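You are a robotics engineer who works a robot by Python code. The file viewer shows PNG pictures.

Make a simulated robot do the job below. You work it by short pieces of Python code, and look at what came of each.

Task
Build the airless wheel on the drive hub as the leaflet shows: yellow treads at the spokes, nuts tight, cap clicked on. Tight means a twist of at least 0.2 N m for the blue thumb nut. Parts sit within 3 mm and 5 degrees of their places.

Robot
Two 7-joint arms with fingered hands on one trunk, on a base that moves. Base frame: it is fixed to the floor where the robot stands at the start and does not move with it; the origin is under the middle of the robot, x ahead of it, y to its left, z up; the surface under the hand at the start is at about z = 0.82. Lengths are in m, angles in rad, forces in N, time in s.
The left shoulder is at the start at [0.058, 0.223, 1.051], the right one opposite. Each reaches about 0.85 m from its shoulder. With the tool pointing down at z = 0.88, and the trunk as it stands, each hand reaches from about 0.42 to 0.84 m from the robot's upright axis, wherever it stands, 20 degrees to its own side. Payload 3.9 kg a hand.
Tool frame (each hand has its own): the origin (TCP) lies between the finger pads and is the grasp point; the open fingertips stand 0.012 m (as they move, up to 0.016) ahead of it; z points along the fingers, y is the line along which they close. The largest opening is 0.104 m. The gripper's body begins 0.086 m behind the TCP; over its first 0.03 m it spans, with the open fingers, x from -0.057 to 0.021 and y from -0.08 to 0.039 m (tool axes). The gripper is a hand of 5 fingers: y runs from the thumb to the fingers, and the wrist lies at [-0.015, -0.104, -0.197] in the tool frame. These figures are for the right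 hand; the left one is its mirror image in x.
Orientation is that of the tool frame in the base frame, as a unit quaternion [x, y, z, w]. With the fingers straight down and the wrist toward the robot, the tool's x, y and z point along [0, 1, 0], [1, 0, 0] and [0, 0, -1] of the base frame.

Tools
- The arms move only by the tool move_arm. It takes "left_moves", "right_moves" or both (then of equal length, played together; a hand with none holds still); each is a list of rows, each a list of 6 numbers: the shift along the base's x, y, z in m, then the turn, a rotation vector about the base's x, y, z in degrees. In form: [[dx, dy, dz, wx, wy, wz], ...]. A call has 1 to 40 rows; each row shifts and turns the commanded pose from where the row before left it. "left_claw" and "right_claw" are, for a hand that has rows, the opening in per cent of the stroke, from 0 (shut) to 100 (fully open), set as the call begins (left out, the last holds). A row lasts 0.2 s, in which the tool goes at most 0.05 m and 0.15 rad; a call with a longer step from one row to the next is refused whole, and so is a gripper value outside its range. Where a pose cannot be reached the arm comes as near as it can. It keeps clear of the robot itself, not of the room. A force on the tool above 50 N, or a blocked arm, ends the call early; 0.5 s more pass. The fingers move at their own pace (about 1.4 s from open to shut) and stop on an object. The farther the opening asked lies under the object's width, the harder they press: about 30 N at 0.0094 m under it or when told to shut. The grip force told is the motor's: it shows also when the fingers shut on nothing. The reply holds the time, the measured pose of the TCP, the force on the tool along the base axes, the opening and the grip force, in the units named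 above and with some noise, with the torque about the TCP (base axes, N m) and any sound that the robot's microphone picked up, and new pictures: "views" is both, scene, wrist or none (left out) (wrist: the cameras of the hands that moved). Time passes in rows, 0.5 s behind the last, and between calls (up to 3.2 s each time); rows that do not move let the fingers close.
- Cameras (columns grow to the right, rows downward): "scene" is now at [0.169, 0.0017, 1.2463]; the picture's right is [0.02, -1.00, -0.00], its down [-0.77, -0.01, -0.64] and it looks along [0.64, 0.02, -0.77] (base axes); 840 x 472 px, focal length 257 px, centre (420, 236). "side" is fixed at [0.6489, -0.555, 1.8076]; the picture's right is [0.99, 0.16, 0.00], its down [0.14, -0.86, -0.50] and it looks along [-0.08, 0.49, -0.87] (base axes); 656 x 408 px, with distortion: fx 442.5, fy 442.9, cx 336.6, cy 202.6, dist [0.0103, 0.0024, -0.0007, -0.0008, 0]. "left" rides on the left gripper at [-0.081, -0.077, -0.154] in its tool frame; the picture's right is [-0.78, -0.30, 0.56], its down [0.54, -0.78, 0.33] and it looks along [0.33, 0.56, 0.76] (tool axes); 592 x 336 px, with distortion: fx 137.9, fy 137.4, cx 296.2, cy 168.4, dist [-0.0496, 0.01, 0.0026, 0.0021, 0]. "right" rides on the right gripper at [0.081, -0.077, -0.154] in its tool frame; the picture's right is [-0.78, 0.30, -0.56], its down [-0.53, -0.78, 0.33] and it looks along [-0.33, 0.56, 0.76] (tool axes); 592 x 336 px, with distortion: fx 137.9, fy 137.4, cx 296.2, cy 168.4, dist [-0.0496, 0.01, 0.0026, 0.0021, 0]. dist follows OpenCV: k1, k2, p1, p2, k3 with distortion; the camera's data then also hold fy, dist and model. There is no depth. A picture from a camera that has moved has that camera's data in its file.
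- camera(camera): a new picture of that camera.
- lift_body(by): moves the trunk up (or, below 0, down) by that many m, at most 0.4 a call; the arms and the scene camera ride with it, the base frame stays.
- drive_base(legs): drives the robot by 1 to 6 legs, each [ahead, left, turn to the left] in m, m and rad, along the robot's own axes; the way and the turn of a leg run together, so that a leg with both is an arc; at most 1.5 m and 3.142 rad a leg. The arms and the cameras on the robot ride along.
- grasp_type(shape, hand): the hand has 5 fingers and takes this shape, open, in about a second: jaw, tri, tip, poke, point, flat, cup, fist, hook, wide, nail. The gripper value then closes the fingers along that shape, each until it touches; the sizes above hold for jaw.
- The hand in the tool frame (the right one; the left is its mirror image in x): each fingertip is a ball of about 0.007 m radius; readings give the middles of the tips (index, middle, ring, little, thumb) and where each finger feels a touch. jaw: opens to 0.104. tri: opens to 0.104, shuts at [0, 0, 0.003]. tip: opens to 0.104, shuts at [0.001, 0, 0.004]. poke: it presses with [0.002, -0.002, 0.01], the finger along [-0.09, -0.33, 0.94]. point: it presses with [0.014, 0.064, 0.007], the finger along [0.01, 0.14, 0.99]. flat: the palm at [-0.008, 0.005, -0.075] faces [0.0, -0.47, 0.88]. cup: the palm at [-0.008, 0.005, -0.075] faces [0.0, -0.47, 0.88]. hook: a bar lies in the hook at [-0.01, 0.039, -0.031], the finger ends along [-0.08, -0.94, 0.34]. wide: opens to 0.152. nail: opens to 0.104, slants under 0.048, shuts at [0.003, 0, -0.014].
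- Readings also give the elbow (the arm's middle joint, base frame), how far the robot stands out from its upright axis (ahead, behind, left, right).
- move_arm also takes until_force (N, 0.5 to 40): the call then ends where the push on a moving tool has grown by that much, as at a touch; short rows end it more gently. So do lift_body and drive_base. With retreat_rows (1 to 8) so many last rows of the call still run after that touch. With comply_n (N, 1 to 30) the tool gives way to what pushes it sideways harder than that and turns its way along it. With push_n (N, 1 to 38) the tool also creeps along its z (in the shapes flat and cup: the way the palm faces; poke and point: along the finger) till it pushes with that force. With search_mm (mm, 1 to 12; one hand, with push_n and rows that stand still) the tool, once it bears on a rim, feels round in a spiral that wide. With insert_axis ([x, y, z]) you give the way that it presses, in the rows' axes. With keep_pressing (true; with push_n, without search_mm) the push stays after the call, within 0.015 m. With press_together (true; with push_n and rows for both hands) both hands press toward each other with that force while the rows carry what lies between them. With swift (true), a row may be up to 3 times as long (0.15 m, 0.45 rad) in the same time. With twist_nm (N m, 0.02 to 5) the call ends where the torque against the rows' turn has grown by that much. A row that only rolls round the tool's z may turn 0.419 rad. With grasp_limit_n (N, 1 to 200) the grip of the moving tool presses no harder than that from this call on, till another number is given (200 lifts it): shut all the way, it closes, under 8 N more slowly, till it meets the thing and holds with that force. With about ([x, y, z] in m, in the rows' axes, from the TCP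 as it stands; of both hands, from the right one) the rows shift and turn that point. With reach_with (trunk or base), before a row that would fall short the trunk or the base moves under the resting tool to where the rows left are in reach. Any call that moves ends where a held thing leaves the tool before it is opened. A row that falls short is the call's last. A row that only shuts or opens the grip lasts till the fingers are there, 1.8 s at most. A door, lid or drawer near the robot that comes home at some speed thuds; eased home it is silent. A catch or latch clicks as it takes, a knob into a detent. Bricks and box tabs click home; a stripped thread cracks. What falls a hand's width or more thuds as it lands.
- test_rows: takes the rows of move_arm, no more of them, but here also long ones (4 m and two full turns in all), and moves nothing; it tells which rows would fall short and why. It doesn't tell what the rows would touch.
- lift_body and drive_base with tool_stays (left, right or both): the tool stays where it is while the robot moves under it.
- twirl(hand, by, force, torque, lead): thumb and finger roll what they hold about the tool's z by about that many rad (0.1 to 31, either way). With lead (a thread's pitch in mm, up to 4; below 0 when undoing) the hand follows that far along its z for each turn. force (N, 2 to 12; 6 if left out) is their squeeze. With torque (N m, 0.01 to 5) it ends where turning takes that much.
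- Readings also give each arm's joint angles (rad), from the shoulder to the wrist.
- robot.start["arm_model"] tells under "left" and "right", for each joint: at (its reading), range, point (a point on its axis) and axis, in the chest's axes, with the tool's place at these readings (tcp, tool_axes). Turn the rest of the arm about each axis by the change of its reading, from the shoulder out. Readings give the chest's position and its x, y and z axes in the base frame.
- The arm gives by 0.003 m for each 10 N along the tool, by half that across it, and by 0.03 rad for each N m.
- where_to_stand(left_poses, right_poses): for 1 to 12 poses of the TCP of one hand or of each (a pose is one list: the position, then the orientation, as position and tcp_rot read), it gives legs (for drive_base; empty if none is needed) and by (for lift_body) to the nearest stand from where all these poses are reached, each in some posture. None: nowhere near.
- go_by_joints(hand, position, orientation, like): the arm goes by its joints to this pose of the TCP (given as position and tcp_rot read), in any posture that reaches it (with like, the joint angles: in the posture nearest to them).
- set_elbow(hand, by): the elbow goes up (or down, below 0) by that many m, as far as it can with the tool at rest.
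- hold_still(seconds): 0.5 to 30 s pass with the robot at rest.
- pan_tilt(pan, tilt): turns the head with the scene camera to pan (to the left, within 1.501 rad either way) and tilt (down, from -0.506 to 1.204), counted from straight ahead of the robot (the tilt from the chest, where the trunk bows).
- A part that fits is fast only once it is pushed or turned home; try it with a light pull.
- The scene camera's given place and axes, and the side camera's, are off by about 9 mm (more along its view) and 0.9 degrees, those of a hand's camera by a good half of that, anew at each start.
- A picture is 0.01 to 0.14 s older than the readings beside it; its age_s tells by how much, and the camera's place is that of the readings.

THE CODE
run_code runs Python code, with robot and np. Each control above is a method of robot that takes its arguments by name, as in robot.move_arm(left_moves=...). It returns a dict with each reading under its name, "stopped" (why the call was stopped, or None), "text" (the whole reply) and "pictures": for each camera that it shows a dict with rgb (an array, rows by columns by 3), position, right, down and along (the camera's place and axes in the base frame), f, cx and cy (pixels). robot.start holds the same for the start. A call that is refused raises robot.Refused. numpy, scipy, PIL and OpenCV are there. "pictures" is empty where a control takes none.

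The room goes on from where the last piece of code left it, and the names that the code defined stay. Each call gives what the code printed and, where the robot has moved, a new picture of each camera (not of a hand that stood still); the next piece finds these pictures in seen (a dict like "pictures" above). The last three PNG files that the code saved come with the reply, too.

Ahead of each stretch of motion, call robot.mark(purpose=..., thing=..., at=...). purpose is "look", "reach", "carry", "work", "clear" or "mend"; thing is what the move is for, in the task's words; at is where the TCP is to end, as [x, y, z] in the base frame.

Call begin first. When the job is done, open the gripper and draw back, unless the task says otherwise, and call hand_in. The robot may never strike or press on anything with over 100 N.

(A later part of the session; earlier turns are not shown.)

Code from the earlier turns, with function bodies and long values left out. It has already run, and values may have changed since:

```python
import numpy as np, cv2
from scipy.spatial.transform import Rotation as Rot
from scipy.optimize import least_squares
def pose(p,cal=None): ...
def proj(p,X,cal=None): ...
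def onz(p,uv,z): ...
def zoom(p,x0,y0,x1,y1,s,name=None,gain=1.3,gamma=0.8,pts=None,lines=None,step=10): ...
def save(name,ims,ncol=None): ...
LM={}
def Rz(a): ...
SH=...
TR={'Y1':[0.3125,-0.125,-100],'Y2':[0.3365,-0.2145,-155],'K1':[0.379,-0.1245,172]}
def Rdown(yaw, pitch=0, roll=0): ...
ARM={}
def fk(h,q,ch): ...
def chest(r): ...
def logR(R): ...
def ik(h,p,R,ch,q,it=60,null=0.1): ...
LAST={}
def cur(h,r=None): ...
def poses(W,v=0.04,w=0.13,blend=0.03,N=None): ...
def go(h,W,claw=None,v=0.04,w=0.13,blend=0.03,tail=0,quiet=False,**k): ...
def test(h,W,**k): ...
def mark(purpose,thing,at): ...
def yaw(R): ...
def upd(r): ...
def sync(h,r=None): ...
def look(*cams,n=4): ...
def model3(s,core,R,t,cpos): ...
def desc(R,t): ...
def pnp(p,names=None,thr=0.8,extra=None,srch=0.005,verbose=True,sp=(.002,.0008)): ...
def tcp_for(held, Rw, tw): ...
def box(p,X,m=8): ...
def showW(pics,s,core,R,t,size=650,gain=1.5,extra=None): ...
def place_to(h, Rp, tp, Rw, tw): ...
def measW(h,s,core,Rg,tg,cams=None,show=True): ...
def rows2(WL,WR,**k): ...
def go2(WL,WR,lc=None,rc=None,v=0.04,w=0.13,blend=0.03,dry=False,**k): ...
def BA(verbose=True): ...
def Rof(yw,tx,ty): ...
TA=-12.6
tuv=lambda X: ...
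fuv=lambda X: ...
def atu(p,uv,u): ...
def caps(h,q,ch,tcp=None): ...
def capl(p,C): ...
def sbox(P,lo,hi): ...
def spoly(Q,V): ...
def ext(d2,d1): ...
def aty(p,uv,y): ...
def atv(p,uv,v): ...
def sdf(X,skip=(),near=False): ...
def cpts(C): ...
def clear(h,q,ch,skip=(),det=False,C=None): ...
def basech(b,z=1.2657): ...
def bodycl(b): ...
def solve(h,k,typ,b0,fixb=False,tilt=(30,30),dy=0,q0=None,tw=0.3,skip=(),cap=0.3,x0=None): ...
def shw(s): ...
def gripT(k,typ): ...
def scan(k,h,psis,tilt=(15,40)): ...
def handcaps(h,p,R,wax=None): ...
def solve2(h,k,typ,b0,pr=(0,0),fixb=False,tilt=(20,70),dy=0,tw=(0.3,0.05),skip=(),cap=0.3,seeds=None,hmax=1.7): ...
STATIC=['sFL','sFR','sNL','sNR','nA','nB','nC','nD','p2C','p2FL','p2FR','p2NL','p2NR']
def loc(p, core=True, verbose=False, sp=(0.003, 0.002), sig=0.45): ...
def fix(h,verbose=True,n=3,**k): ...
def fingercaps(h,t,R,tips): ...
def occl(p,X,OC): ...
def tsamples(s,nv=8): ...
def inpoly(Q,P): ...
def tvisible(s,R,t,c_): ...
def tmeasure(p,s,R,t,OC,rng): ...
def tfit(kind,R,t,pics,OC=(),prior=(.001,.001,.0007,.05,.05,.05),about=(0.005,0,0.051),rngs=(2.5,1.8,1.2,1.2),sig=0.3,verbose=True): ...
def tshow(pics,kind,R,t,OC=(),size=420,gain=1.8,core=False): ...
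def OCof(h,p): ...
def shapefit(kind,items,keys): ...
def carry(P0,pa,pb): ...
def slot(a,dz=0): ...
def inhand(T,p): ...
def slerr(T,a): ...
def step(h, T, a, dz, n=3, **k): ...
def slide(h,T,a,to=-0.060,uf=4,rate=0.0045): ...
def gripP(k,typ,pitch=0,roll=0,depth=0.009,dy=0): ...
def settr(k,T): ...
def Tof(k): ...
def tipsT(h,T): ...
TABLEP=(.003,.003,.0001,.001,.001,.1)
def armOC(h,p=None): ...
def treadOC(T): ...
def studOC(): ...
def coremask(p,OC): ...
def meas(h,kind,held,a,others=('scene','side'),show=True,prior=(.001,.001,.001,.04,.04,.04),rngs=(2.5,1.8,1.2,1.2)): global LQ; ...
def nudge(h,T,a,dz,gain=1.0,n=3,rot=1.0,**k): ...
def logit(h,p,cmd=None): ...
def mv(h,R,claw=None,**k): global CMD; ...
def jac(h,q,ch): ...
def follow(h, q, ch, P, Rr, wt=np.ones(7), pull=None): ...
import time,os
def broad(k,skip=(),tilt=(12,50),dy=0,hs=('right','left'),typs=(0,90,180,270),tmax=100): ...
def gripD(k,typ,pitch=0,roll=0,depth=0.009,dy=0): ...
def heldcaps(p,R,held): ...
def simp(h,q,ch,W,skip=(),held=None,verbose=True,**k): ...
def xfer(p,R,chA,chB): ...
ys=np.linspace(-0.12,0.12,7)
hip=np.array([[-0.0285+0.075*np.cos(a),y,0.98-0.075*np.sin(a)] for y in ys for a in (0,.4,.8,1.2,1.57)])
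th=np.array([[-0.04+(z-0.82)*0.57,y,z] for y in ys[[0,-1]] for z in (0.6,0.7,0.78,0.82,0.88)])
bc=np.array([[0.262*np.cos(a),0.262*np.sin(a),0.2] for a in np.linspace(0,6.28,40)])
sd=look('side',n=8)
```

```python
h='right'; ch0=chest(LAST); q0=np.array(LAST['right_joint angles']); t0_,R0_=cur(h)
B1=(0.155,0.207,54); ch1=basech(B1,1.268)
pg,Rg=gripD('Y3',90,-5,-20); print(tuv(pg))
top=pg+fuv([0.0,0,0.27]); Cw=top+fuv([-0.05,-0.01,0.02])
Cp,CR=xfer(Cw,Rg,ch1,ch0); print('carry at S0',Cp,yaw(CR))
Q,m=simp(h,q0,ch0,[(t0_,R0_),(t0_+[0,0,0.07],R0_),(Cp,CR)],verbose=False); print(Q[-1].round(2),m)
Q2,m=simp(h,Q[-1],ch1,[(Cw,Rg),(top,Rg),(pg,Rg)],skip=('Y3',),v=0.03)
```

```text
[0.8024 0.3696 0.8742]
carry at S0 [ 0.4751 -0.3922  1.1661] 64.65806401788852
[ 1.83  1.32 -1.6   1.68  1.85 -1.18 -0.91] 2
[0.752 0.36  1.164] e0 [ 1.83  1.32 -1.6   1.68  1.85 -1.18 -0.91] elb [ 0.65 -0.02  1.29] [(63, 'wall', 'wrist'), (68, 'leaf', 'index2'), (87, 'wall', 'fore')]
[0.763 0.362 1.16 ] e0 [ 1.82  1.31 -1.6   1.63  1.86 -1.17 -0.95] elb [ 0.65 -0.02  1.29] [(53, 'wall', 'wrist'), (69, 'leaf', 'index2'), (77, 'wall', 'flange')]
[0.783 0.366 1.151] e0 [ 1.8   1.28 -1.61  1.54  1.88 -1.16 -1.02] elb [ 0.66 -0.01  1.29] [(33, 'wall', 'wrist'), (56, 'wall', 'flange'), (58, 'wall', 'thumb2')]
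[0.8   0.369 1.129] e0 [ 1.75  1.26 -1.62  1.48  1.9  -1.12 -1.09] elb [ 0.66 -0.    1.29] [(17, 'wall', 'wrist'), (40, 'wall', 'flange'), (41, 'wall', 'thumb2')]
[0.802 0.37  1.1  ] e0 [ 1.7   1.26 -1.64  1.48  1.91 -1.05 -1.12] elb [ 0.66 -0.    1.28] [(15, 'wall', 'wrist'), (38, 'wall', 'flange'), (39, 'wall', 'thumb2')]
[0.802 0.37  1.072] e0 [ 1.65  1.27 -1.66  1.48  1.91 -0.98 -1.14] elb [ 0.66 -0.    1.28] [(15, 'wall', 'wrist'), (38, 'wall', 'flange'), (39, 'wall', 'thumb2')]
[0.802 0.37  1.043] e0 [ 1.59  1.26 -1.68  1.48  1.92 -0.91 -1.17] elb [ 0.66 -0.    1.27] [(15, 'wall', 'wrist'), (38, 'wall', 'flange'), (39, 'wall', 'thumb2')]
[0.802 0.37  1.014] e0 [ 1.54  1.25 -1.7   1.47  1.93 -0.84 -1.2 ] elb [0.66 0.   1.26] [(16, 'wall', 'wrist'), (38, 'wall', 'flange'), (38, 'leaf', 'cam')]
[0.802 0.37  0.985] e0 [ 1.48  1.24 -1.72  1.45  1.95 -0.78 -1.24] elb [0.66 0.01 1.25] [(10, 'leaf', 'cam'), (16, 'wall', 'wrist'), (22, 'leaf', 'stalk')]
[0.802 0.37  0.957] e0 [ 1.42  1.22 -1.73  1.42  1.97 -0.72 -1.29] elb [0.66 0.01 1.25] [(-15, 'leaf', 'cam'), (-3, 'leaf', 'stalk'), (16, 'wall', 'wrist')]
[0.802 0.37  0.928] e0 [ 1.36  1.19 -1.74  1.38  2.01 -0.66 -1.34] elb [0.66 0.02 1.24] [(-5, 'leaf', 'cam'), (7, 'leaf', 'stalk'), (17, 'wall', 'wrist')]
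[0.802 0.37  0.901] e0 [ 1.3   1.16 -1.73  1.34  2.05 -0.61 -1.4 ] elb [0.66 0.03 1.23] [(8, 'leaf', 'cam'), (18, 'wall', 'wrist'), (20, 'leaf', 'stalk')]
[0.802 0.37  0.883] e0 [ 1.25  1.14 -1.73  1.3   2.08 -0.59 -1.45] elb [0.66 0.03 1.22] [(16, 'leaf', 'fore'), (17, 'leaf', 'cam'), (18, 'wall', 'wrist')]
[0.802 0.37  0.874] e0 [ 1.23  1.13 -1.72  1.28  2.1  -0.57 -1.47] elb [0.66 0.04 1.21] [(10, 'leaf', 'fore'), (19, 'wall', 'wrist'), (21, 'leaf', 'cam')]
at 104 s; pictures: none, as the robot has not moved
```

```python
def fkv(h,Q,ch):
    A=ARM[h]; N=len(Q); R=np.repeat(ch[0][None],N,0); t=np.repeat(ch[1][None],N,0); P=[];X=[]
    for i in range(7):
        P.append(R@A['pt'][i]+t); X.append(R@A['ax'][i])
        Ri=Rot.from_rotvec(np.outer(Q[:,i]-A['q0'][i],A['ax'][i])).as_matrix(); t=t+np.einsum('nij,nj->ni',R,A['pt'][i]-Ri@A['pt'][i]); R=R@Ri
    return R@A['tcp']+t,R@A['R'],np.stack(P,1),np.stack(X,1)
HP=[]
for nm,a_,b_,r_ in handcaps('right',np.zeros(3),np.eye(3))[1:]:
    n_=max(1,int(np.ceil(np.linalg.norm(a_-b_)/0.025))+1) if np.linalg.norm(a_-b_)>0 else 1
    HP+=[(nm,a_+(b_-a_)*s_,r_) for s_ in np.linspace(0,1,n_)]
HN=[a[0] for a in HP]; HX=np.array([a[1] for a in HP]); HR=np.array([a[2] for a in HP])
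def bodypts(h,Q,ch,held=None):
    p,R,P,X=fkv(h,Q,ch); el,wr=P[:,3],P[:,5]; sx=1 if h=='right' else -1
    L=[el+(P[:,1]-el)*s for s in(0.25,0.5)]+[el-X[:,3]*.03,el+X[:,3]*.03]+[el+(wr-el)*s for s in np.linspace(0.2,0.9,12)]+[wr-X[:,5]*.018,wr+X[:,5]*.018]
    nm=['upper']*2+['elbow']*2+['fore']*12+['wrist']*2+HN; rr=np.r_[[.05]*2,[.052]*2,[.043]*12,[.04]*2,HR]; hx=HX*[sx,1,1]
    if held is not None: hx=np.r_[hx,[held[1]+held[0]@[0.005,0,z_] for z_ in(0.012,0.045)]]; rr=np.r_[rr,.024,.024]; nm=nm+['held']*2
    return np.concatenate([np.stack(L,1),p[:,None]+np.einsum('nij,kj->nki',R,hx)],1),rr,nm,p,R,P,X
def clmat(h,Q,ch,held=None,skip=()):
    X,rr,nm,p,R,P,Ax=bodypts(h,Q,ch,held); D=sdf(X.reshape(-1,3),skip); M=np.stack([d.reshape(X.shape[:2])-rr for d in D.values()],1); K=list(D)
    low=np.array([n_ in('held','index2','thumb2') for n_ in nm]); hd=np.array([n_=='held' for n_ in nm])
    M[:,K.index('table'),hd]=1; M[:,K.index('green'),hd]+=0.01; M[:,K.index('treads'),low]+=0.012; M[:,K.index('table'),low]+=0.01
    return M,K,nm,p,R,P,Ax
def clrep(h,Q,ch,held=None,skip=(),n=3):
    M,K,nm,p,R,P,_=clmat(h,np.array(Q),ch,held,skip)
    for i in range(len(Q)):
        d={}
        for j in np.argsort(M[i].ravel())[:25]: d.setdefault((K[j//len(nm)],nm[j%len(nm)]),round(M[i].ravel()[j]*1000))
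        print(tuv(p[i]).round(3),'ypr',ypr(R[i]).round(),np.round(Q[i],2),[(v_,*k_) for k_,v_ in list(d.items())[:n]])
    return M.min()
def ypr(R):
    y=np.degrees(np.arctan2(R[1,1],R[0,1])); pt=np.degrees(np.arcsin(R[2,1])); E=Rdown(y,pt,0).T@R; return np.array([y,pt,np.degrees(np.arctan2(E[0,2],E[0,0]))])
print(ypr(Rdown(106,-5,-20)))
def nullv(P,X,p):
    J=np.concatenate([np.cross(X,p[:,None]-P),X],2).transpose(0,2,1); return np.linalg.svd(J)[2][:,-1]
def trajopt(h,k,typ,Q0,b0,skip=(),margin=0.03,wp=0.25,dymax=6,fixb=False,ztop=1.17,nfev=60,wn=0.05,ws=0.012,pmax=8,z=1.268):
    A=ARM[h]; N=len(Q0); skip=(k,)+tuple(skip); T0=Tof(k); psi0=TR[k][2]-typ; c0=gripD(k,typ); c0=c0[0]+c0[1]@[0,-0.0006,0.0035]
    def f(x):
        Q=x[:-3].reshape(N,7); b=b0 if fixb else x[-3:]*[1,1,57.3]; ch=basech(b,z); p,R,_,_=fkv(h,Q[:1],ch); held=(R[0].T@T0[0],R[0].T@(T0[1]-p[0]))
        Qa=np.empty((2*N-1,7)); Qa[::2]=Q; Qa[1::2]=(Q[1:]+Q[:-1])/2
        M,K,nm,p,R,P,X=clmat(h,Qa,ch,held,skip); r=[(np.maximum(0,margin-M.min(1))**2/margin*6).ravel()]
        y=ypr(R[0]); dy=(y[0]-psi0+180)%360-180
        r+=[(p[0]+R[0]@[0,-0.0006,0.0035]-c0)*10,[np.radians(dy)*0.15,max(0,abs(dy)-dymax)*0.05,np.radians(y[1])*wp*0.3,max(0,abs(y[1])-pmax)*0.05,np.radians(y[2])*0.02],(p[2]-p[0]-[0,0,0.022])*5,logR(R[2]@R[0].T)*1.0,[max(0,ztop-p[-1,2])*5]]
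        r+=[np.maximum(0,c0[2]+0.022-p[3:,2])*5]
        d=np.diff(Q,axis=0); r+=[d[1:].ravel()*ws*2,np.diff(d[1:],axis=0).ravel()*ws*6,np.diff(p[2::2],axis=0).ravel()*0.1,np.abs(np.sum(nullv(P[1::2],X[1::2],p[1::2])*d,1))*wn*10]
        r+=[np.maximum(0,A['lo']+0.22-Q).ravel(),np.maximum(0,Q-A['hi']+0.22).ravel(),np.maximum(0,0.45-Q[:,3]),np.maximum(0,0.3-np.abs(Q[:,5]))*0.3,np.maximum(0,0.032-bodycl(b))*10,(x[-3:]-np.array(b0)/[1,1,57.3])*0.01]
        return np.concatenate(r)
    o=least_squares(f,np.r_[np.ravel(Q0),np.array(b0)/[1,1,57.3]],max_nfev=nfev,diff_step=None,x_scale=0.1,ftol=1e-4)
    Q=o.x[:-3].reshape(N,7); b=np.array(b0) if fixb else o.x[-3:]*[1,1,57.3]; ch=basech(b,z); p,R,_,_=fkv(h,Q,ch); held=(R[0].T@T0[0],R[0].T@(T0[1]-p[0]))
    Qa=np.empty((2*N-1,7)); Qa[::2]=Q; Qa[1::2]=(Q[1:]+Q[:-1])/2
    return dict(Q=Q,b=b,ch=ch,p=p,R=R,held=held,cost=o.cost,cl=clmat(h,Qa,ch,held,skip)[0].min(),skip=skip,h=h)
def seedpath(h,q,ch,W,N=9):
    P,Rr=poses(W[1:],N=None); idx=np.linspace(0,len(P)-1,N-1).round().astype(int)
    q=ik(h,*W[0],ch,q)[0]; Q=follow(h,q,ch,P,Rr.as_matrix()); return np.r_[[q],Q[idx]]
t0=time.time()
Ra=Rdown(145,-22,-15)
Q0=seedpath('right',[1.45,1.05,-2.0,1.29,2.4,-0.5,-1.6],ch1,[(pg,Rg),(pg+[0,0,0.022],Rg),(pg+fuv([-0.005,0,0.06]),Ra),(pg+fuv([-0.02,0,0.30]),Ra)])
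S3=trajopt('right','Y3',90,Q0,B1); print(time.time()-t0,S3['b'],S3['cost'],S3['cl'],bodycl(S3['b']).round(3)); clrep('right',S3['Q'],S3['ch'],S3['held'],S3['skip'])
```

```text
[106.  -5. -20.]
24.291649341583252 [ 0.1161  0.1545 80.8085] 0.0013541508878728466 0.020740529284365213 [0.032 0.059 0.181 0.095 0.172 0.207]
[0.803 0.369 0.874] ypr [112.  -7. -22.] [ 1.07  1.63 -1.8   1.34  2.64 -0.47 -1.98] [(22, 'leaf', 'fore'), (24, 'wall', 'wrist'), (30, 'leaf', 'cam')]
[0.803 0.369 0.895] ypr [112.  -7. -23.] [ 1.08  1.67 -1.75  1.38  2.54 -0.5  -1.89] [(21, 'leaf', 'cam'), (22, 'wall', 'wrist'), (31, 'leaf', 'fore')]
[0.791 0.403 0.9  ] ypr [131. -17. -24.] [ 1.11  1.58 -1.66  1.36  2.18 -0.67 -1.87] [(27, 'strut', 'palm1'), (27, 'strut', 'index'), (27, 'wall', 'wrist')]
[0.798 0.406 0.918] ypr [142. -26. -19.] [ 1.18  1.53 -1.6   1.33  1.91 -0.89 -1.81] [(27, 'wall', 'wrist'), (27, 'leaf', 'cam'), (30, 'treads', 'held')]
[0.801 0.419 0.957] ypr [144. -30. -13.] [ 1.28  1.48 -1.54  1.31  1.75 -1.12 -1.69] [(29, 'wall', 'wrist'), (29, 'wall', 'thumb2'), (30, 'wall', 'held')]
[0.805 0.431 1.012] ypr [139. -31. -12.] [ 1.39  1.45 -1.48  1.27  1.67 -1.31 -1.55] [(25, 'leaf', 'palm1'), (26, 'wall', 'thumb2'), (26, 'wall', 'held')]
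[0.805 0.456 1.087] ypr [135. -28. -15.] [ 1.53  1.41 -1.39  1.23  1.63 -1.46 -1.49] [(27, 'wall', 'wrist'), (27, 'wall', 'thumb2'), (28, 'wall', 'held')]
[0.798 0.467 1.134] ypr [135. -27. -16.] [ 1.62  1.37 -1.34  1.2   1.62 -1.57 -1.48] [(29, 'wall', 'wrist'), (34, 'wall', 'thumb2'), (35, 'wall', 'held')]
[0.791 0.47  1.17 ] ypr [137. -26. -15.] [ 1.69  1.33 -1.31  1.15  1.61 -1.68 -1.5 ] [(30, 'wall', 'wrist'), (40, 'wall', 'thumb2'), (43, 'wall', 'held')]
at 104 s; pictures: none, as the robot has not moved
```

```python
def Wof(S): return [(S['p'][i],S['R'][i]) for i in range(len(S['p'])-1,-1,-1)]
def simq(h,q,ch,W,**k):
    P,Rr=poses(W,**k); return follow(h,q,ch,P,Rr.as_matrix())
W3=Wof(S3); Cw=(W3[0][0]+fuv([-0.08,-0.03,0.0]),W3[0][1]); C0=xfer(*Cw,S3['ch'],ch0); print(C0[0],ypr(C0[1]))
Wc=[(t0_+[0,0,0.08],R0_),C0]
Q=simq('right',q0,ch0,[(t0_,R0_)]+Wc); clrep('right',Q[::3],ch0); print(Q[-1].round(2))
Q2=simq('right',Q[-1],S3['ch'],[Cw]+W3,v=0.03,blend=0.01); print(); clrep('right',Q2,S3['ch'],None,S3['skip'])
print(fk('right',Q2[-1],S3['ch'])[2][3],fk('right',S3['Q'][0],S3['ch'])[2][3])
test('right',Wc)
```

```text
[ 0.3772 -0.54    1.1723] [ 68.9243 -25.6373 -15.3386]
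[0.466 0.047 0.939] ypr [123.  13.   1.] [ 1.29  0.37 -1.59  0.97  2.32 -1.39 -1.73] [(3, 'wheel', 'index2'), (7, 'wheel', 'thumb2'), (23, 'wheel', 'index')]
[0.466 0.033 1.02 ] ypr [122.  12.   1.] [ 1.42  0.48 -1.57  1.16  2.34 -1.41 -1.56] [(68, 'wheel', 'index2'), (75, 'wheel', 'thumb2'), (104, 'wheel', 'curl')]
[ 0.471 -0.078  1.058] ypr [110.   2.   0.] [ 1.56  0.83 -1.61  1.49  2.24 -1.34 -1.36] [(133, 'wheel', 'index2'), (161, 'wheel', 'index'), (166, 'wheel', 'curl')]
[ 0.476 -0.189  1.092] ypr [99. -7. -2.] [ 1.69  1.1  -1.64  1.65  2.1  -1.39 -1.23] [(224, 'wheel', 'index2'), (233, 'wheel', 'index'), (237, 'treads', 'index2')]
[ 0.48  -0.301  1.127] ypr [ 87. -16.  -6.] [ 1.82  1.32 -1.63  1.69  1.95 -1.5  -1.18] [(291, 'table', 'index2'), (310, 'table', 'index'), (312, 'table', 'thumb2')]
[ 0.485 -0.41   1.161] ypr [ 73. -24. -13.] [ 1.91  1.46 -1.6   1.63  1.76 -1.61 -1.2 ] [(336, 'table', 'index2'), (337, 'wall', 'curl'), (342, 'table', 'index')]
[ 1.94  1.49 -1.58  1.59  1.7  -1.63 -1.22]

[0.711 0.44  1.17 ] ypr [137. -26. -15.] [ 1.94  1.49 -1.58  1.59  1.7  -1.63 -1.22] [(58, 'leaf', 'index2'), (89, 'leaf', 'thumb2'), (92, 'leaf', 'index')]
[0.722 0.444 1.17 ] ypr [137. -26. -15.] [ 1.93  1.47 -1.59  1.54  1.7  -1.63 -1.25] [(56, 'leaf', 'index2'), (87, 'leaf', 'index'), (92, 'leaf', 'curl')]
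[0.744 0.452 1.17 ] ypr [137. -26. -15.] [ 1.93  1.44 -1.59  1.43  1.69 -1.63 -1.33] [(58, 'leaf', 'index2'), (77, 'wall', 'wrist'), (81, 'leaf', 'index')]
[0.771 0.462 1.17 ] ypr [137. -26. -15.] [ 1.92  1.38 -1.6   1.27  1.69 -1.62 -1.43] [(50, 'wall', 'wrist'), (60, 'wall', 'thumb2'), (70, 'wall', 'thumb')]
[0.793 0.469 1.159] ypr [137. -26. -16.] [ 1.89  1.35 -1.61  1.17  1.69 -1.59 -1.5 ] [(30, 'wall', 'wrist'), (38, 'wall', 'thumb2'), (48, 'wall', 'thumb')]
[0.798 0.466 1.13 ] ypr [135. -27. -16.] [ 1.84  1.38 -1.64  1.2   1.68 -1.52 -1.49] [(29, 'wall', 'wrist'), (33, 'wall', 'thumb2'), (44, 'wall', 'thumb')]
[0.803 0.459 1.102] ypr [135. -28. -15.] [ 1.79  1.4  -1.67  1.23  1.68 -1.45 -1.49] [(28, 'wall', 'wrist'), (29, 'wall', 'thumb2'), (36, 'leaf', 'index')]
[0.805 0.452 1.074] ypr [136. -29. -15.] [ 1.74  1.42 -1.7   1.24  1.69 -1.39 -1.5 ] [(27, 'wall', 'thumb2'), (27, 'wall', 'wrist'), (29, 'leaf', 'index')]
[0.805 0.442 1.046] ypr [137. -30. -13.] [ 1.7   1.44 -1.73  1.26  1.7  -1.34 -1.52] [(24, 'leaf', 'index'), (24, 'leaf', 'palm1'), (26, 'wall', 'thumb2')]
[0.805 0.433 1.018] ypr [139. -31. -12.] [ 1.65  1.44 -1.76  1.27  1.71 -1.29 -1.55] [(23, 'leaf', 'palm1'), (26, 'wall', 'thumb2'), (26, 'leaf', 'index')]
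[0.804 0.426 0.99 ] ypr [141. -30. -12.] [ 1.59  1.46 -1.79  1.29  1.74 -1.2  -1.61] [(27, 'wall', 'thumb2'), (28, 'wall', 'wrist'), (29, 'leaf', 'palm1')]
[0.801 0.42  0.961] ypr [144. -30. -13.] [ 1.54  1.48 -1.82  1.3   1.78 -1.11 -1.68] [(29, 'wall', 'wrist'), (29, 'wall', 'thumb2'), (35, 'leaf', 'palm1')]
[0.799 0.411 0.933] ypr [143. -28. -17.] [ 1.48  1.51 -1.85  1.33  1.86 -0.97 -1.75] [(25, 'leaf', 'cam'), (28, 'wall', 'wrist'), (31, 'wall', 'thumb2')]
[0.796 0.405 0.913] ypr [139. -24. -21.] [ 1.42  1.55 -1.89  1.34  1.98 -0.82 -1.82] [(26, 'wall', 'wrist'), (27, 'leaf', 'cam'), (32, 'strut', 'index')]
[0.793 0.403 0.903] ypr [133. -19. -23.] [ 1.39  1.57 -1.91  1.36  2.12 -0.71 -1.85] [(27, 'wall', 'wrist'), (28, 'strut', 'palm1'), (28, 'strut', 'index')]
[0.794 0.395 0.899] ypr [127. -15. -24.] [ 1.37  1.6  -1.93  1.37  2.23 -0.63 -1.85] [(25, 'wall', 'wrist'), (28, 'leaf', 'cam'), (28, 'strut', 'palm1')]
[0.798 0.384 0.897] ypr [120. -11. -24.] [ 1.36  1.64 -1.95  1.37  2.32 -0.58 -1.84] [(23, 'wall', 'wrist'), (25, 'leaf', 'cam'), (31, 'leaf', 'fore')]
[0.801 0.374 0.896] ypr [115.  -8. -23.] [ 1.36  1.67 -1.98  1.38  2.42 -0.53 -1.84] [(22, 'wall', 'wrist'), (22, 'leaf', 'cam'), (30, 'leaf', 'fore')]
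[0.803 0.369 0.883] ypr [112.  -7. -23.] [ 1.35  1.65 -2.03  1.36  2.53 -0.49 -1.89] [(22, 'wall', 'wrist'), (25, 'leaf', 'fore'), (26, 'leaf', 'cam')]
[0.803 0.369 0.874] ypr [112.  -7. -22.] [ 1.35  1.63 -2.06  1.34  2.59 -0.48 -1.94] [(21, 'leaf', 'fore'), (23, 'wall', 'wrist'), (30, 'leaf', 'cam')]
[ 0.6607 -0.0739  1.2598] [ 0.6621 -0.0707  1.2637]
every row is in reach
right fingertips at the last pose, as now bent (base frame): [[0.388, -0.518, 1.157], [0.381, -0.522, 1.218], [0.394, -0.523, 1.232], [0.403, -0.525, 1.239], [0.369, -0.565, 1.182]]
at 104 s; pictures: scene, side
```

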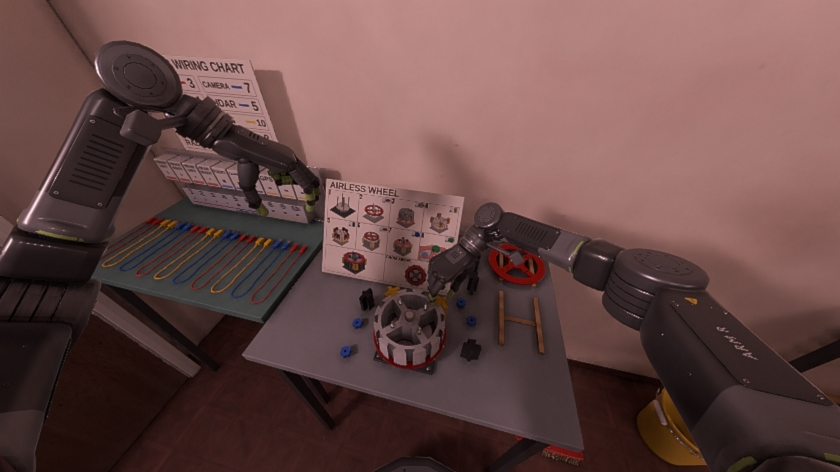

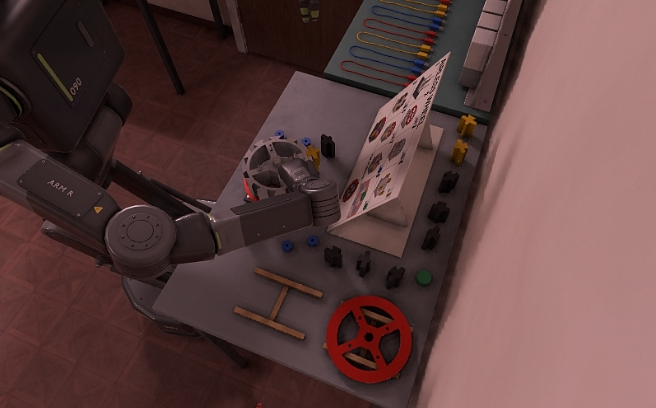

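```python
def arcleg(b,r=None):
    r=r or LAST; x,y,hd=r['robot x, y, heading']; tgt=fuv([b[0],b[1],0])[:2]; th=np.radians(b[2]+TA)-hd
    d=(Rz(-np.degrees(hd))[:2,:2]@(tgt-[x,y])); s=np.sinc(th/2/np.pi); d=Rz(-np.degrees(th/2))[:2,:2]@d/s
    return [float(d[0]),float(d[1]),float(th)]
def standnow():
    x,y,hd=LAST['robot x, y, heading']; return np.r_[tuv([x,y,0])[:2],np.degrees(hd)-TA].round(4)
mark('clear','yellow tread',C0[0])
go('right',Wc,v=0.045,w=0.14)
mark('reach','yellow tread',Cw[0])
leg=arcleg((0.06,0.145,S3['b'][2])); print(leg)
r=upd(robot.drive_base(legs=[leg])); print(r['text']); print(standnow())
```

```text
t 108.5 stopped: None
  right [ 0.3779 -0.5393  1.1709] (raw-) [0.1 0.2 1.2] yaw 69.3 z [ 0.094 -0.486 -0.869] F [-0.6, 0.9, 0.0] M [0.01, -0.03, 0.0] w 0.0405 g 0.0 
    q [1.855, 1.478, -1.489, 1.59, 1.691, -1.651, -1.21] elb [0.0573, -0.5475, 1.2844]
    err mm [ 0.6539  0.6724 -1.4845] deg [-0.1   0.32  0.23] rows 15
[0.1549695710875187, 0.05629653578544861, 1.1894620422617834]
t: 112.2
left_position: [0.0481, 0.6429, 1.2077]
left_tcp_rot: [0.724, 0.69, -0.006, -0.005]
left_contact_force: [-0.3, -0.2, 0.3]
left_moment: [-0.01, -0.01, -0.01]
left_gripper_width: 0.0605
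left_grip_force: 0.1
left_shape: tri
left_fingertips: [[-0.0086, 0.0371, 0.0041], [0.0091, 0.0372, 0.0041], [0.0253, -0.0071, -0.0569], [0.0363, -0.0075, -0.061], [0.0008, -0.0379, 0.003]]
left_joint angles: [1.234, 0.801, -0.576, 1.613, 1.662, -1.761, -0.466]
left_elbow: [-0.2327, 0.5216, 1.2087]
right_position: [0.7358, 0.2677, 1.1726]
right_tcp_rot: [-0.409, 0.876, -0.154, 0.204]
right_contact_force: [-0.1, -0.1, 0.2]
right_moment: [-0.01, 0.0, -0.01]
right_gripper_width: 0.0405
right_grip_force: 0.2
right_shape: tip
right_fingertips: [[0.0003, 0.0277, 0.0037], [-0.0092, -0.0035, -0.0478], [-0.025, -0.007, -0.0557], [-0.0354, -0.0076, -0.0615], [-0.0001, -0.0275, 0.0033]]
right_joint angles: [1.855, 1.478, -1.491, 1.588, 1.691, -1.651, -1.21]
right_elbow: [0.6204, -0.0359, 1.2879]
trunk travel left (down, up): [-0.384, 0.007]
robot x, y, heading: [0.0932, 0.1257, 1.174]
stands out: [0.528, 0.306, 0.529, 0.602]
chest position: [0.0815, 0.0978, 1.2698]
chest axes: [[0.3849, 0.923, -0.0017], [-0.923, 0.3849, 0.0008], [0.0014, 0.0012, 1.0]]
head pan, tilt: [0.021, 0.712]
[ 0.0635  0.143  79.8652]
at 112 s; pictures: scene, right, left, side
```

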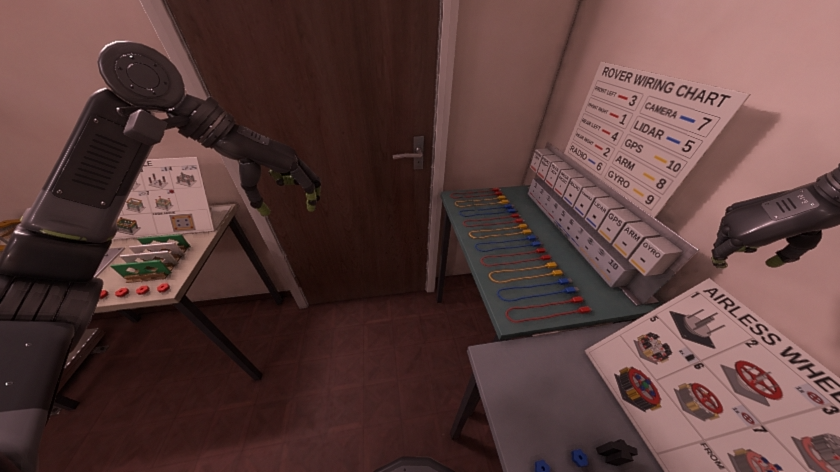

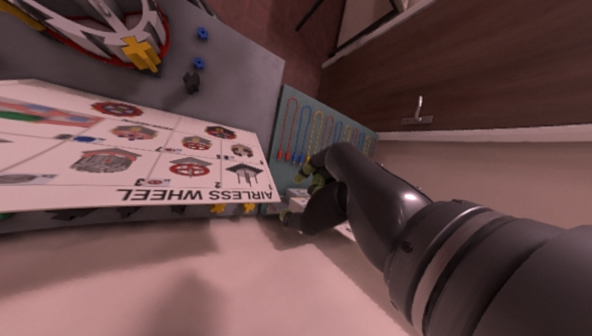

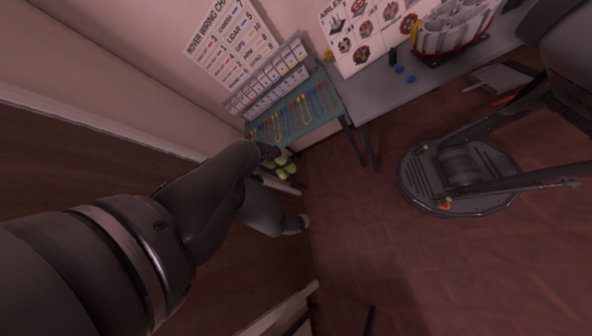

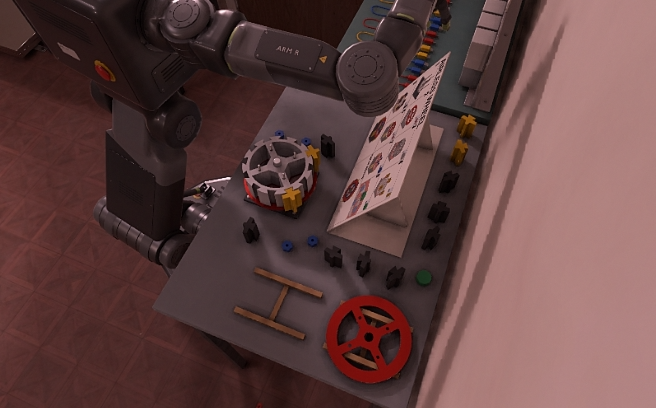

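```python
pr_,pl_,sd,sc=look('right','left','side','scene')
def roomlines():
    L=[[[0.556,0.034,0.826],[0.708,0.034,1.087],[0.708,0.457,1.087],[0.556,0.457,0.826],[0.556,0.034,0.826]],
       [[0.26,-0.285,0.82],[0.86,-0.285,0.82],[0.86,0.513,0.82],[0.26,0.513,0.82],[0.26,-0.285,0.82]],
       [[0.74,0.9,0.85],[0.74,0.558,0.85],[0.74,0.558,1.046],[0.74,0.9,1.046]],[[0.785,0.53,0.85],[0.785,0.53,1.075],[0.868,0.53,1.075],[0.868,0.53,0.85]]]
    out=[]
    for l in L:
        l=np.array(l); out.append(fuv(np.concatenate([np.linspace(a,b,12) for a,b in zip(l[:-1],l[1:])])))
    return out
def rl(p):
    o=[]
    for l in roomlines():
        Rc,tc=pose(p); z=(l-tc)@Rc[:,2]; d=np.linalg.norm(l-tc,axis=1); ok=z/d>0.42; u=proj(p,l)
        o+=[u[i:i+2] for i in range(len(l)-1) if ok[i] and ok[i+1]]
    return o
save('a.png',[zoom(pr_,0,0,400,260,3.5,gain=1.6,lines=rl(pr_),pts=proj(pr_,np.array([LM[k] for k in STATIC])))])
ch=chest(LAST); Rb=Rz(standnow()[2]+TA); o_=np.r_[LAST['robot x, y, heading'][:2],0]
save('b.png',[zoom(sd,60,60,400,340,3.5,gain=1.8,pts=proj(sd,np.r_[hip,th]@Rb.T+o_),lines=rl(sd))])
save('c.png',[zoom(pl_,300,0,592,240,4,gain=1.8,pts=proj(pl_,np.r_[hip,th,bc]@Rb.T+o_),lines=rl(pl_))])
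print(STATIC)
```

```text
['sFL', 'sFR', 'sNL', 'sNR', 'nA', 'nB', 'nC', 'nD', 'p2C', 'p2FL', 'p2FR', 'p2NL', 'p2NR']
at 112 s; pictures: a.png, b.png, c.png
```

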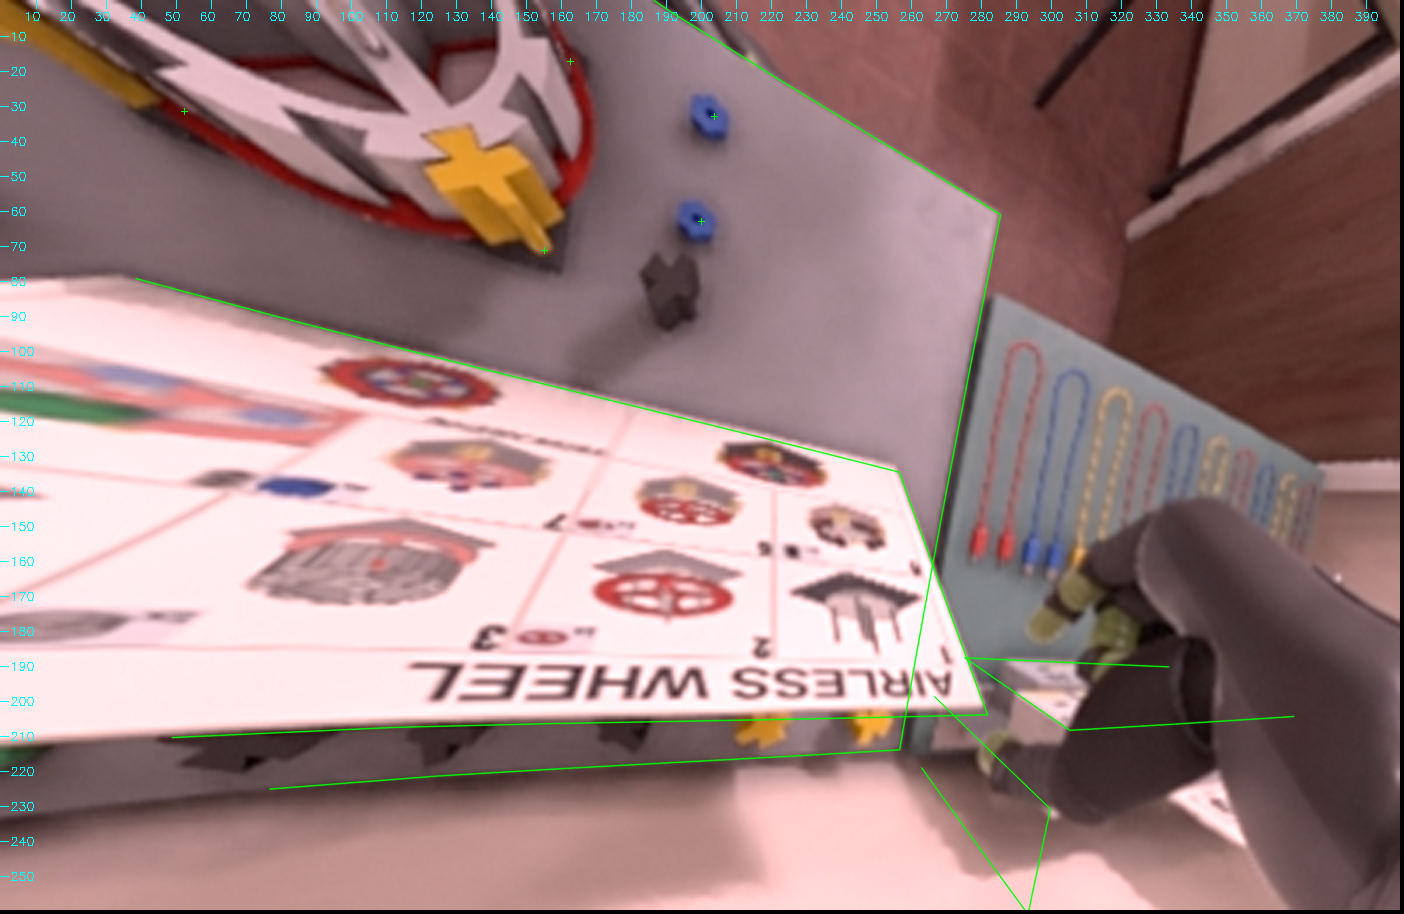

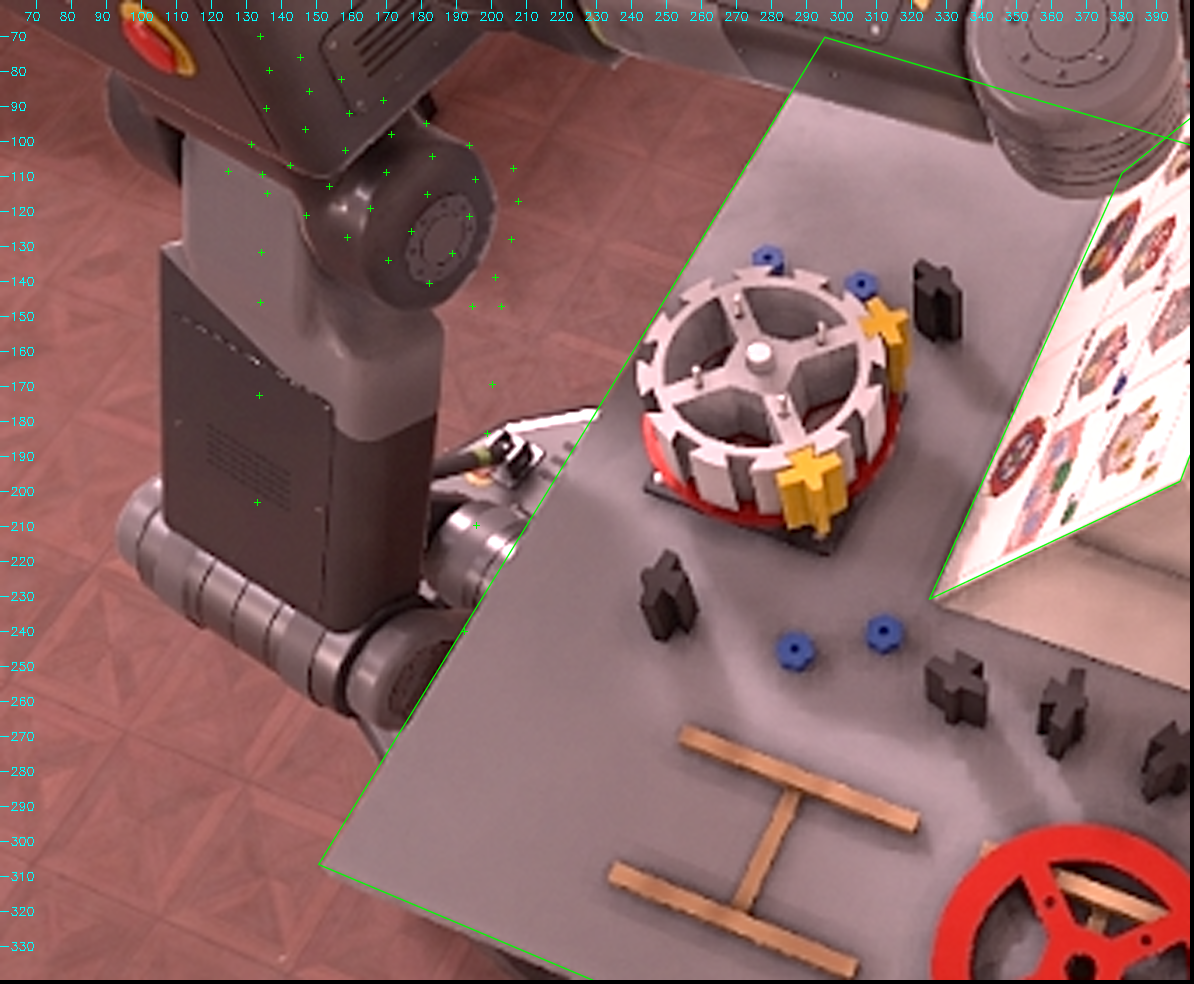

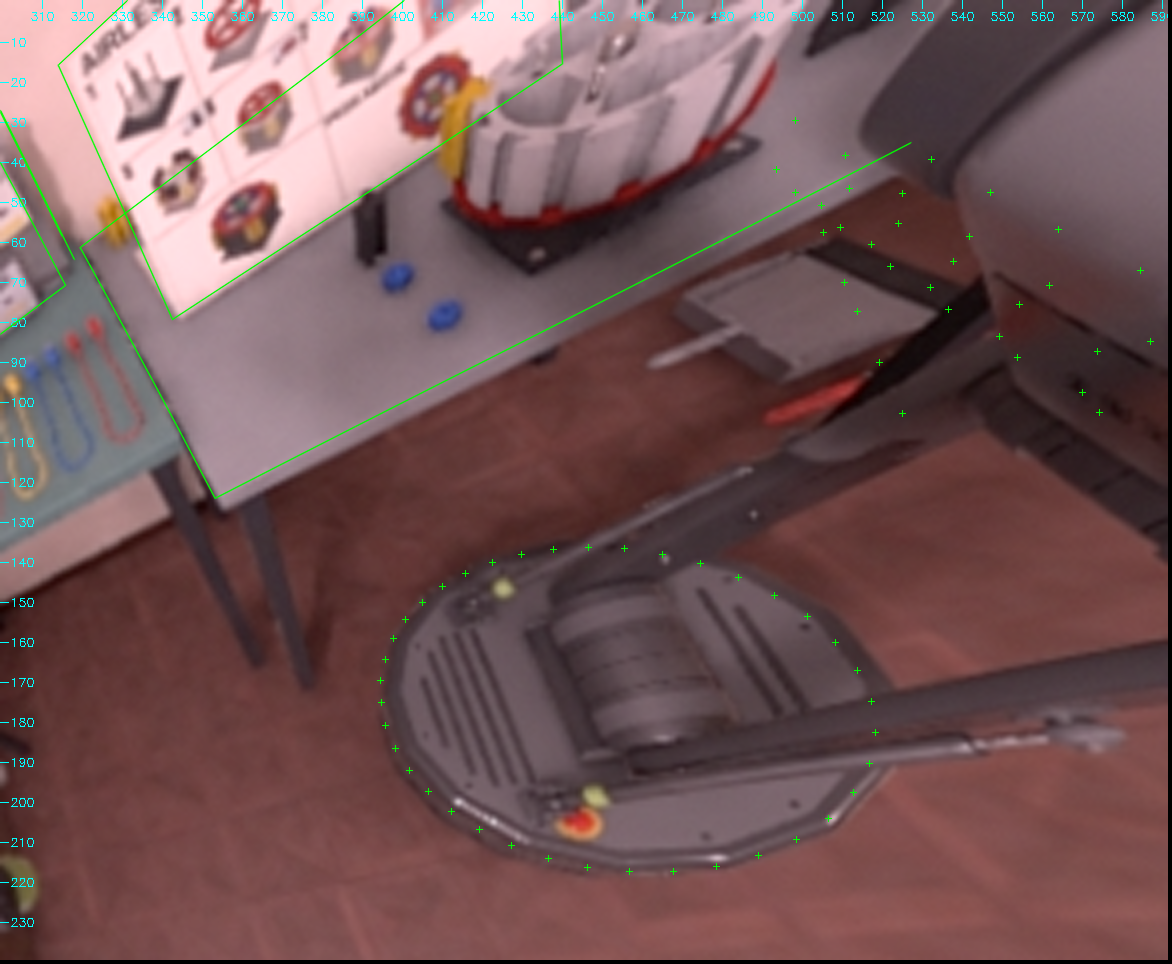

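```python
mark('reach','yellow tread',S3['p'][0])
r=upd(robot.drive_base(legs=[arcleg(S3['b'])])); print(r['stopped'],r['t'],standnow()); sync('right')
ch=chest(LAST); q=np.array(LAST['right_joint angles'])
Q2=simq('right',q,ch,[cur('right')]+W3,v=0.03,blend=0.01); print('min',clmat('right',Q2,ch,None,S3['skip'])[0].min())
if r['stopped'] is None and clmat('right',Q2,ch,None,S3['skip'])[0].min()>0.015:
    go('right',W3[:4],claw=52,v=0.025,blend=0.015)
    clrep('right',[LAST['right_joint angles']],chest(LAST),None,S3['skip'])
pr_,sd=look('right','side')
save('a.png',[zoom(pr_,0,0,500,336,2.8,gain=1.6,lines=rl(pr_),pts=proj(pr_,np.array([np.r_[TR[k][:2],0.88] for k in('Y3','Y4','K7','K6','K5')])))])
```

```text
None 113.8 [ 0.1127  0.1558 80.9539]
min 0.021412975840600215
t 117.0 stopped: None
  right [0.8781 0.2447 1.0127] (raw-) [1.  0.6 1.2] yaw 139.3 z [ 0.512 -0.174 -0.841] F [-0.5, -0.3, 0.0] M [-0.02, -0.01, 0.02] w 0.0525 g 0.0 
    q [1.489, 1.456, -1.581, 1.285, 1.679, -1.3, -1.541] elb [0.6783, -0.0139, 1.2642]
    err mm [-1.9963 -0.3944  1.0794] deg [ 0.03 -0.12 -0.12] rows 12
[0.803 0.429 1.017] ypr [139. -31. -12.] [ 1.49  1.46 -1.58  1.28  1.68 -1.3  -1.54] [(21, 'leaf', 'palm1'), (25, 'leaf', 'index'), (28, 'wall', 'thumb2')]
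at 117 s; pictures: scene, right, left, side, a.png
```

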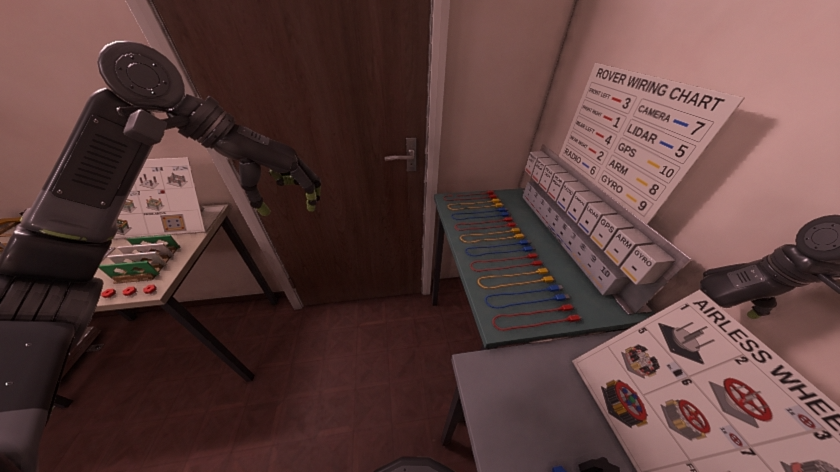

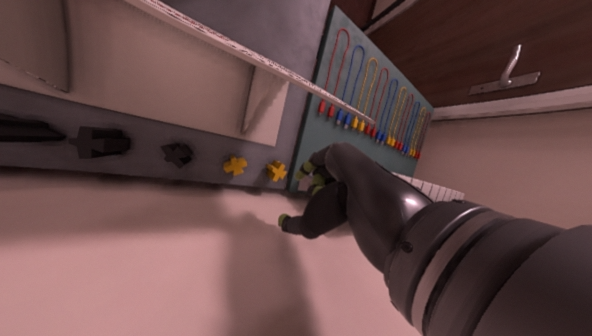

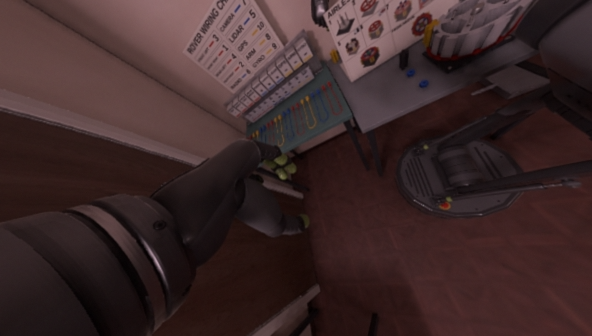

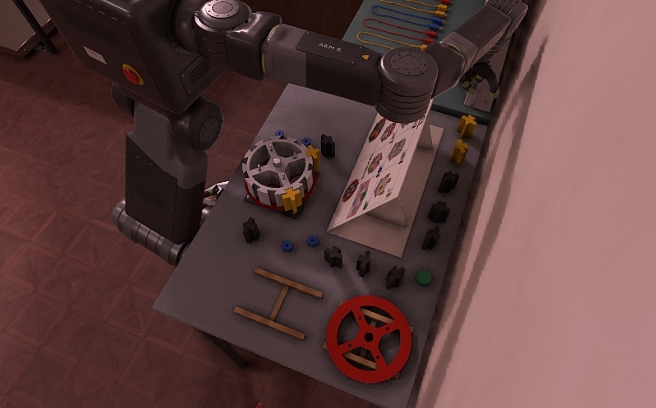

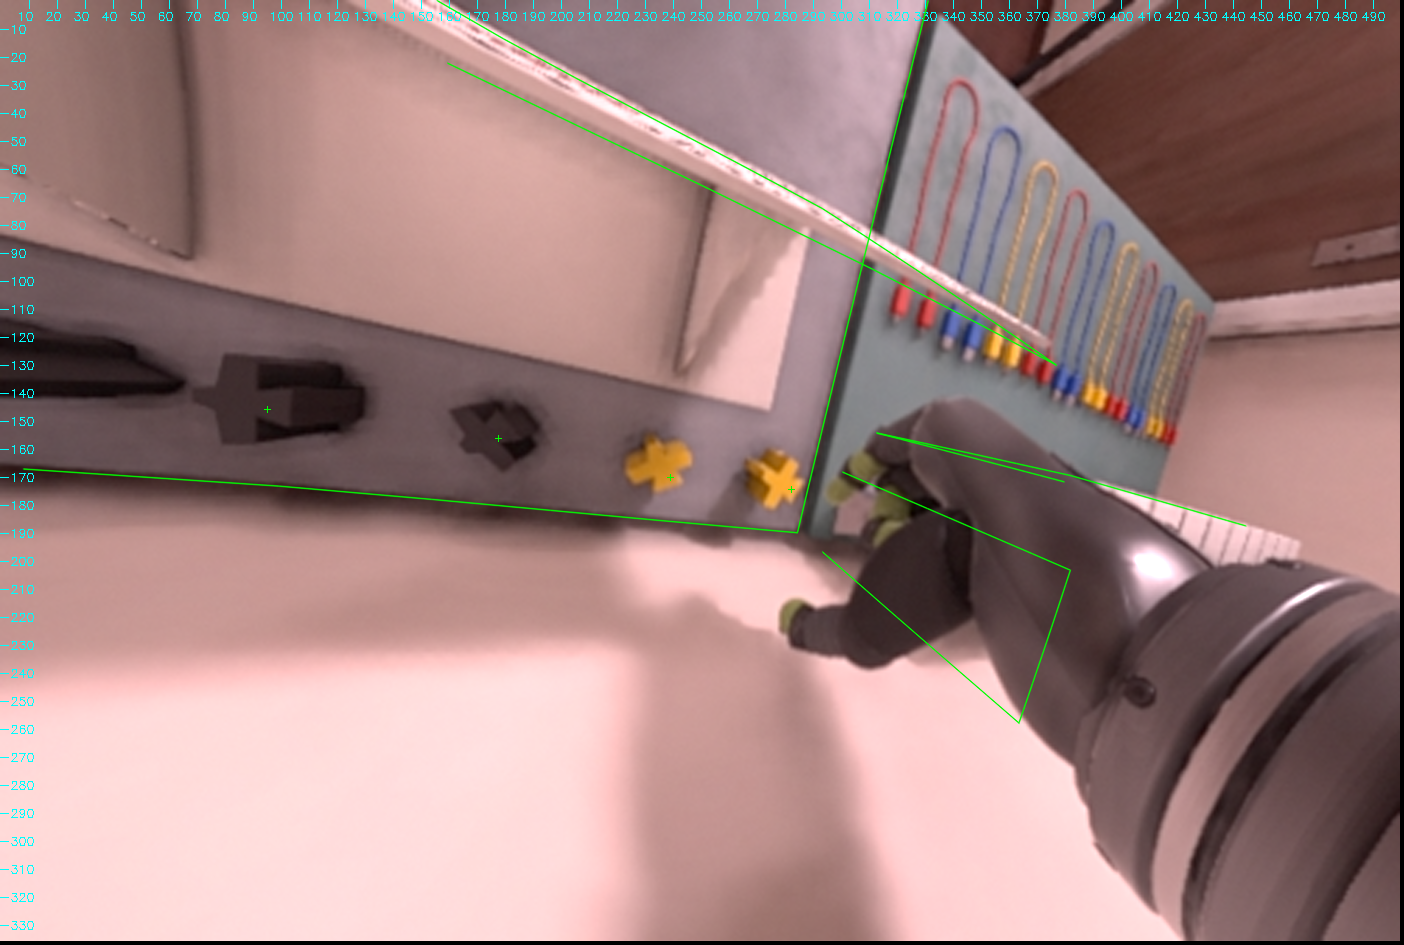

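```python
pr_=look('right',n=6); sd=look('side',n=8); OC=OCof('right',pr_); ims=[]; FT={}
for k in('Y4','Y3','K7','K6'):
    T=Tof(k); print(k,np.round(TR[k],4))
    Ts=tfit(k[0],*T,[sd],(),prior=TABLEP); Th=tfit(k[0],*T,[pr_],OC,prior=TABLEP,rngs=(3.5,2.5,1.8,1.2,1.2)); FT[k]=(Ts,Th)
    ims+=tshow([pr_],k[0],*Th,OC,330)+tshow([sd],k[0],*Ts,(),330)
save('a.png',ims,4); PG1=pr_
```

```text
Y4 [  0.8868   0.2811 239.6713]
tfit ['side101'] med 0.16 [0.8871 0.2807 0.82  ] yaw -120.56 tilt [-0. -0.] d [ 0.3 -0.4 -0. ] [ 0.  -0.  -0.2]
tfit ['right97'] med 0.21 [0.8838 0.2769 0.82  ] yaw -120.54 tilt [-0. -0.] d [-3.  -4.2 -0. ] [ 0.  -0.  -0.2]
Y3 [  0.8699   0.1865 196.0478]
tfit ['side86'] med 0.19 [0.87   0.1857 0.82  ] yaw -163.54 tilt [-0.  0.] d [ 0.2 -0.9 -0. ] [-0.  -0.   0.4]
tfit ['right100'] med 0.15 [0.8669 0.1825 0.82  ] yaw -163.20 tilt [-0.01 -0.  ] d [-3.  -4.1 -0. ] [ 0.  -0.   0.8]
K7 [  0.8384   0.0891 301.3021]
tfit ['side81'] med 0.14 [0.8384 0.089  0.82  ] yaw -60.06 tilt [-0.  0.] d [-0.  -0.2  0. ] [-0.  -0.  -1.4]
tfit ['right76'] med 0.15 [0.8355 0.0864 0.82  ] yaw -59.75 tilt [ 0. -0.] d [-2.9 -2.7  0. ] [ 0.   0.  -1.1]
K6 [  0.8207  -0.0027 259.2468]
tfit ['side95'] med 0.10 [ 0.8208 -0.0029  0.82  ] yaw -101.85 tilt [-0. -0.] d [ 0.1 -0.1 -0. ] [ 0.  -0.  -1.1]
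tfit ['right76'] med 0.22 [ 0.8178 -0.0055  0.82  ] yaw -101.41 tilt [-0.  0.] d [-2.9 -2.7  0. ] [-0.  -0.  -0.7]
at 117 s; pictures: a.png
```

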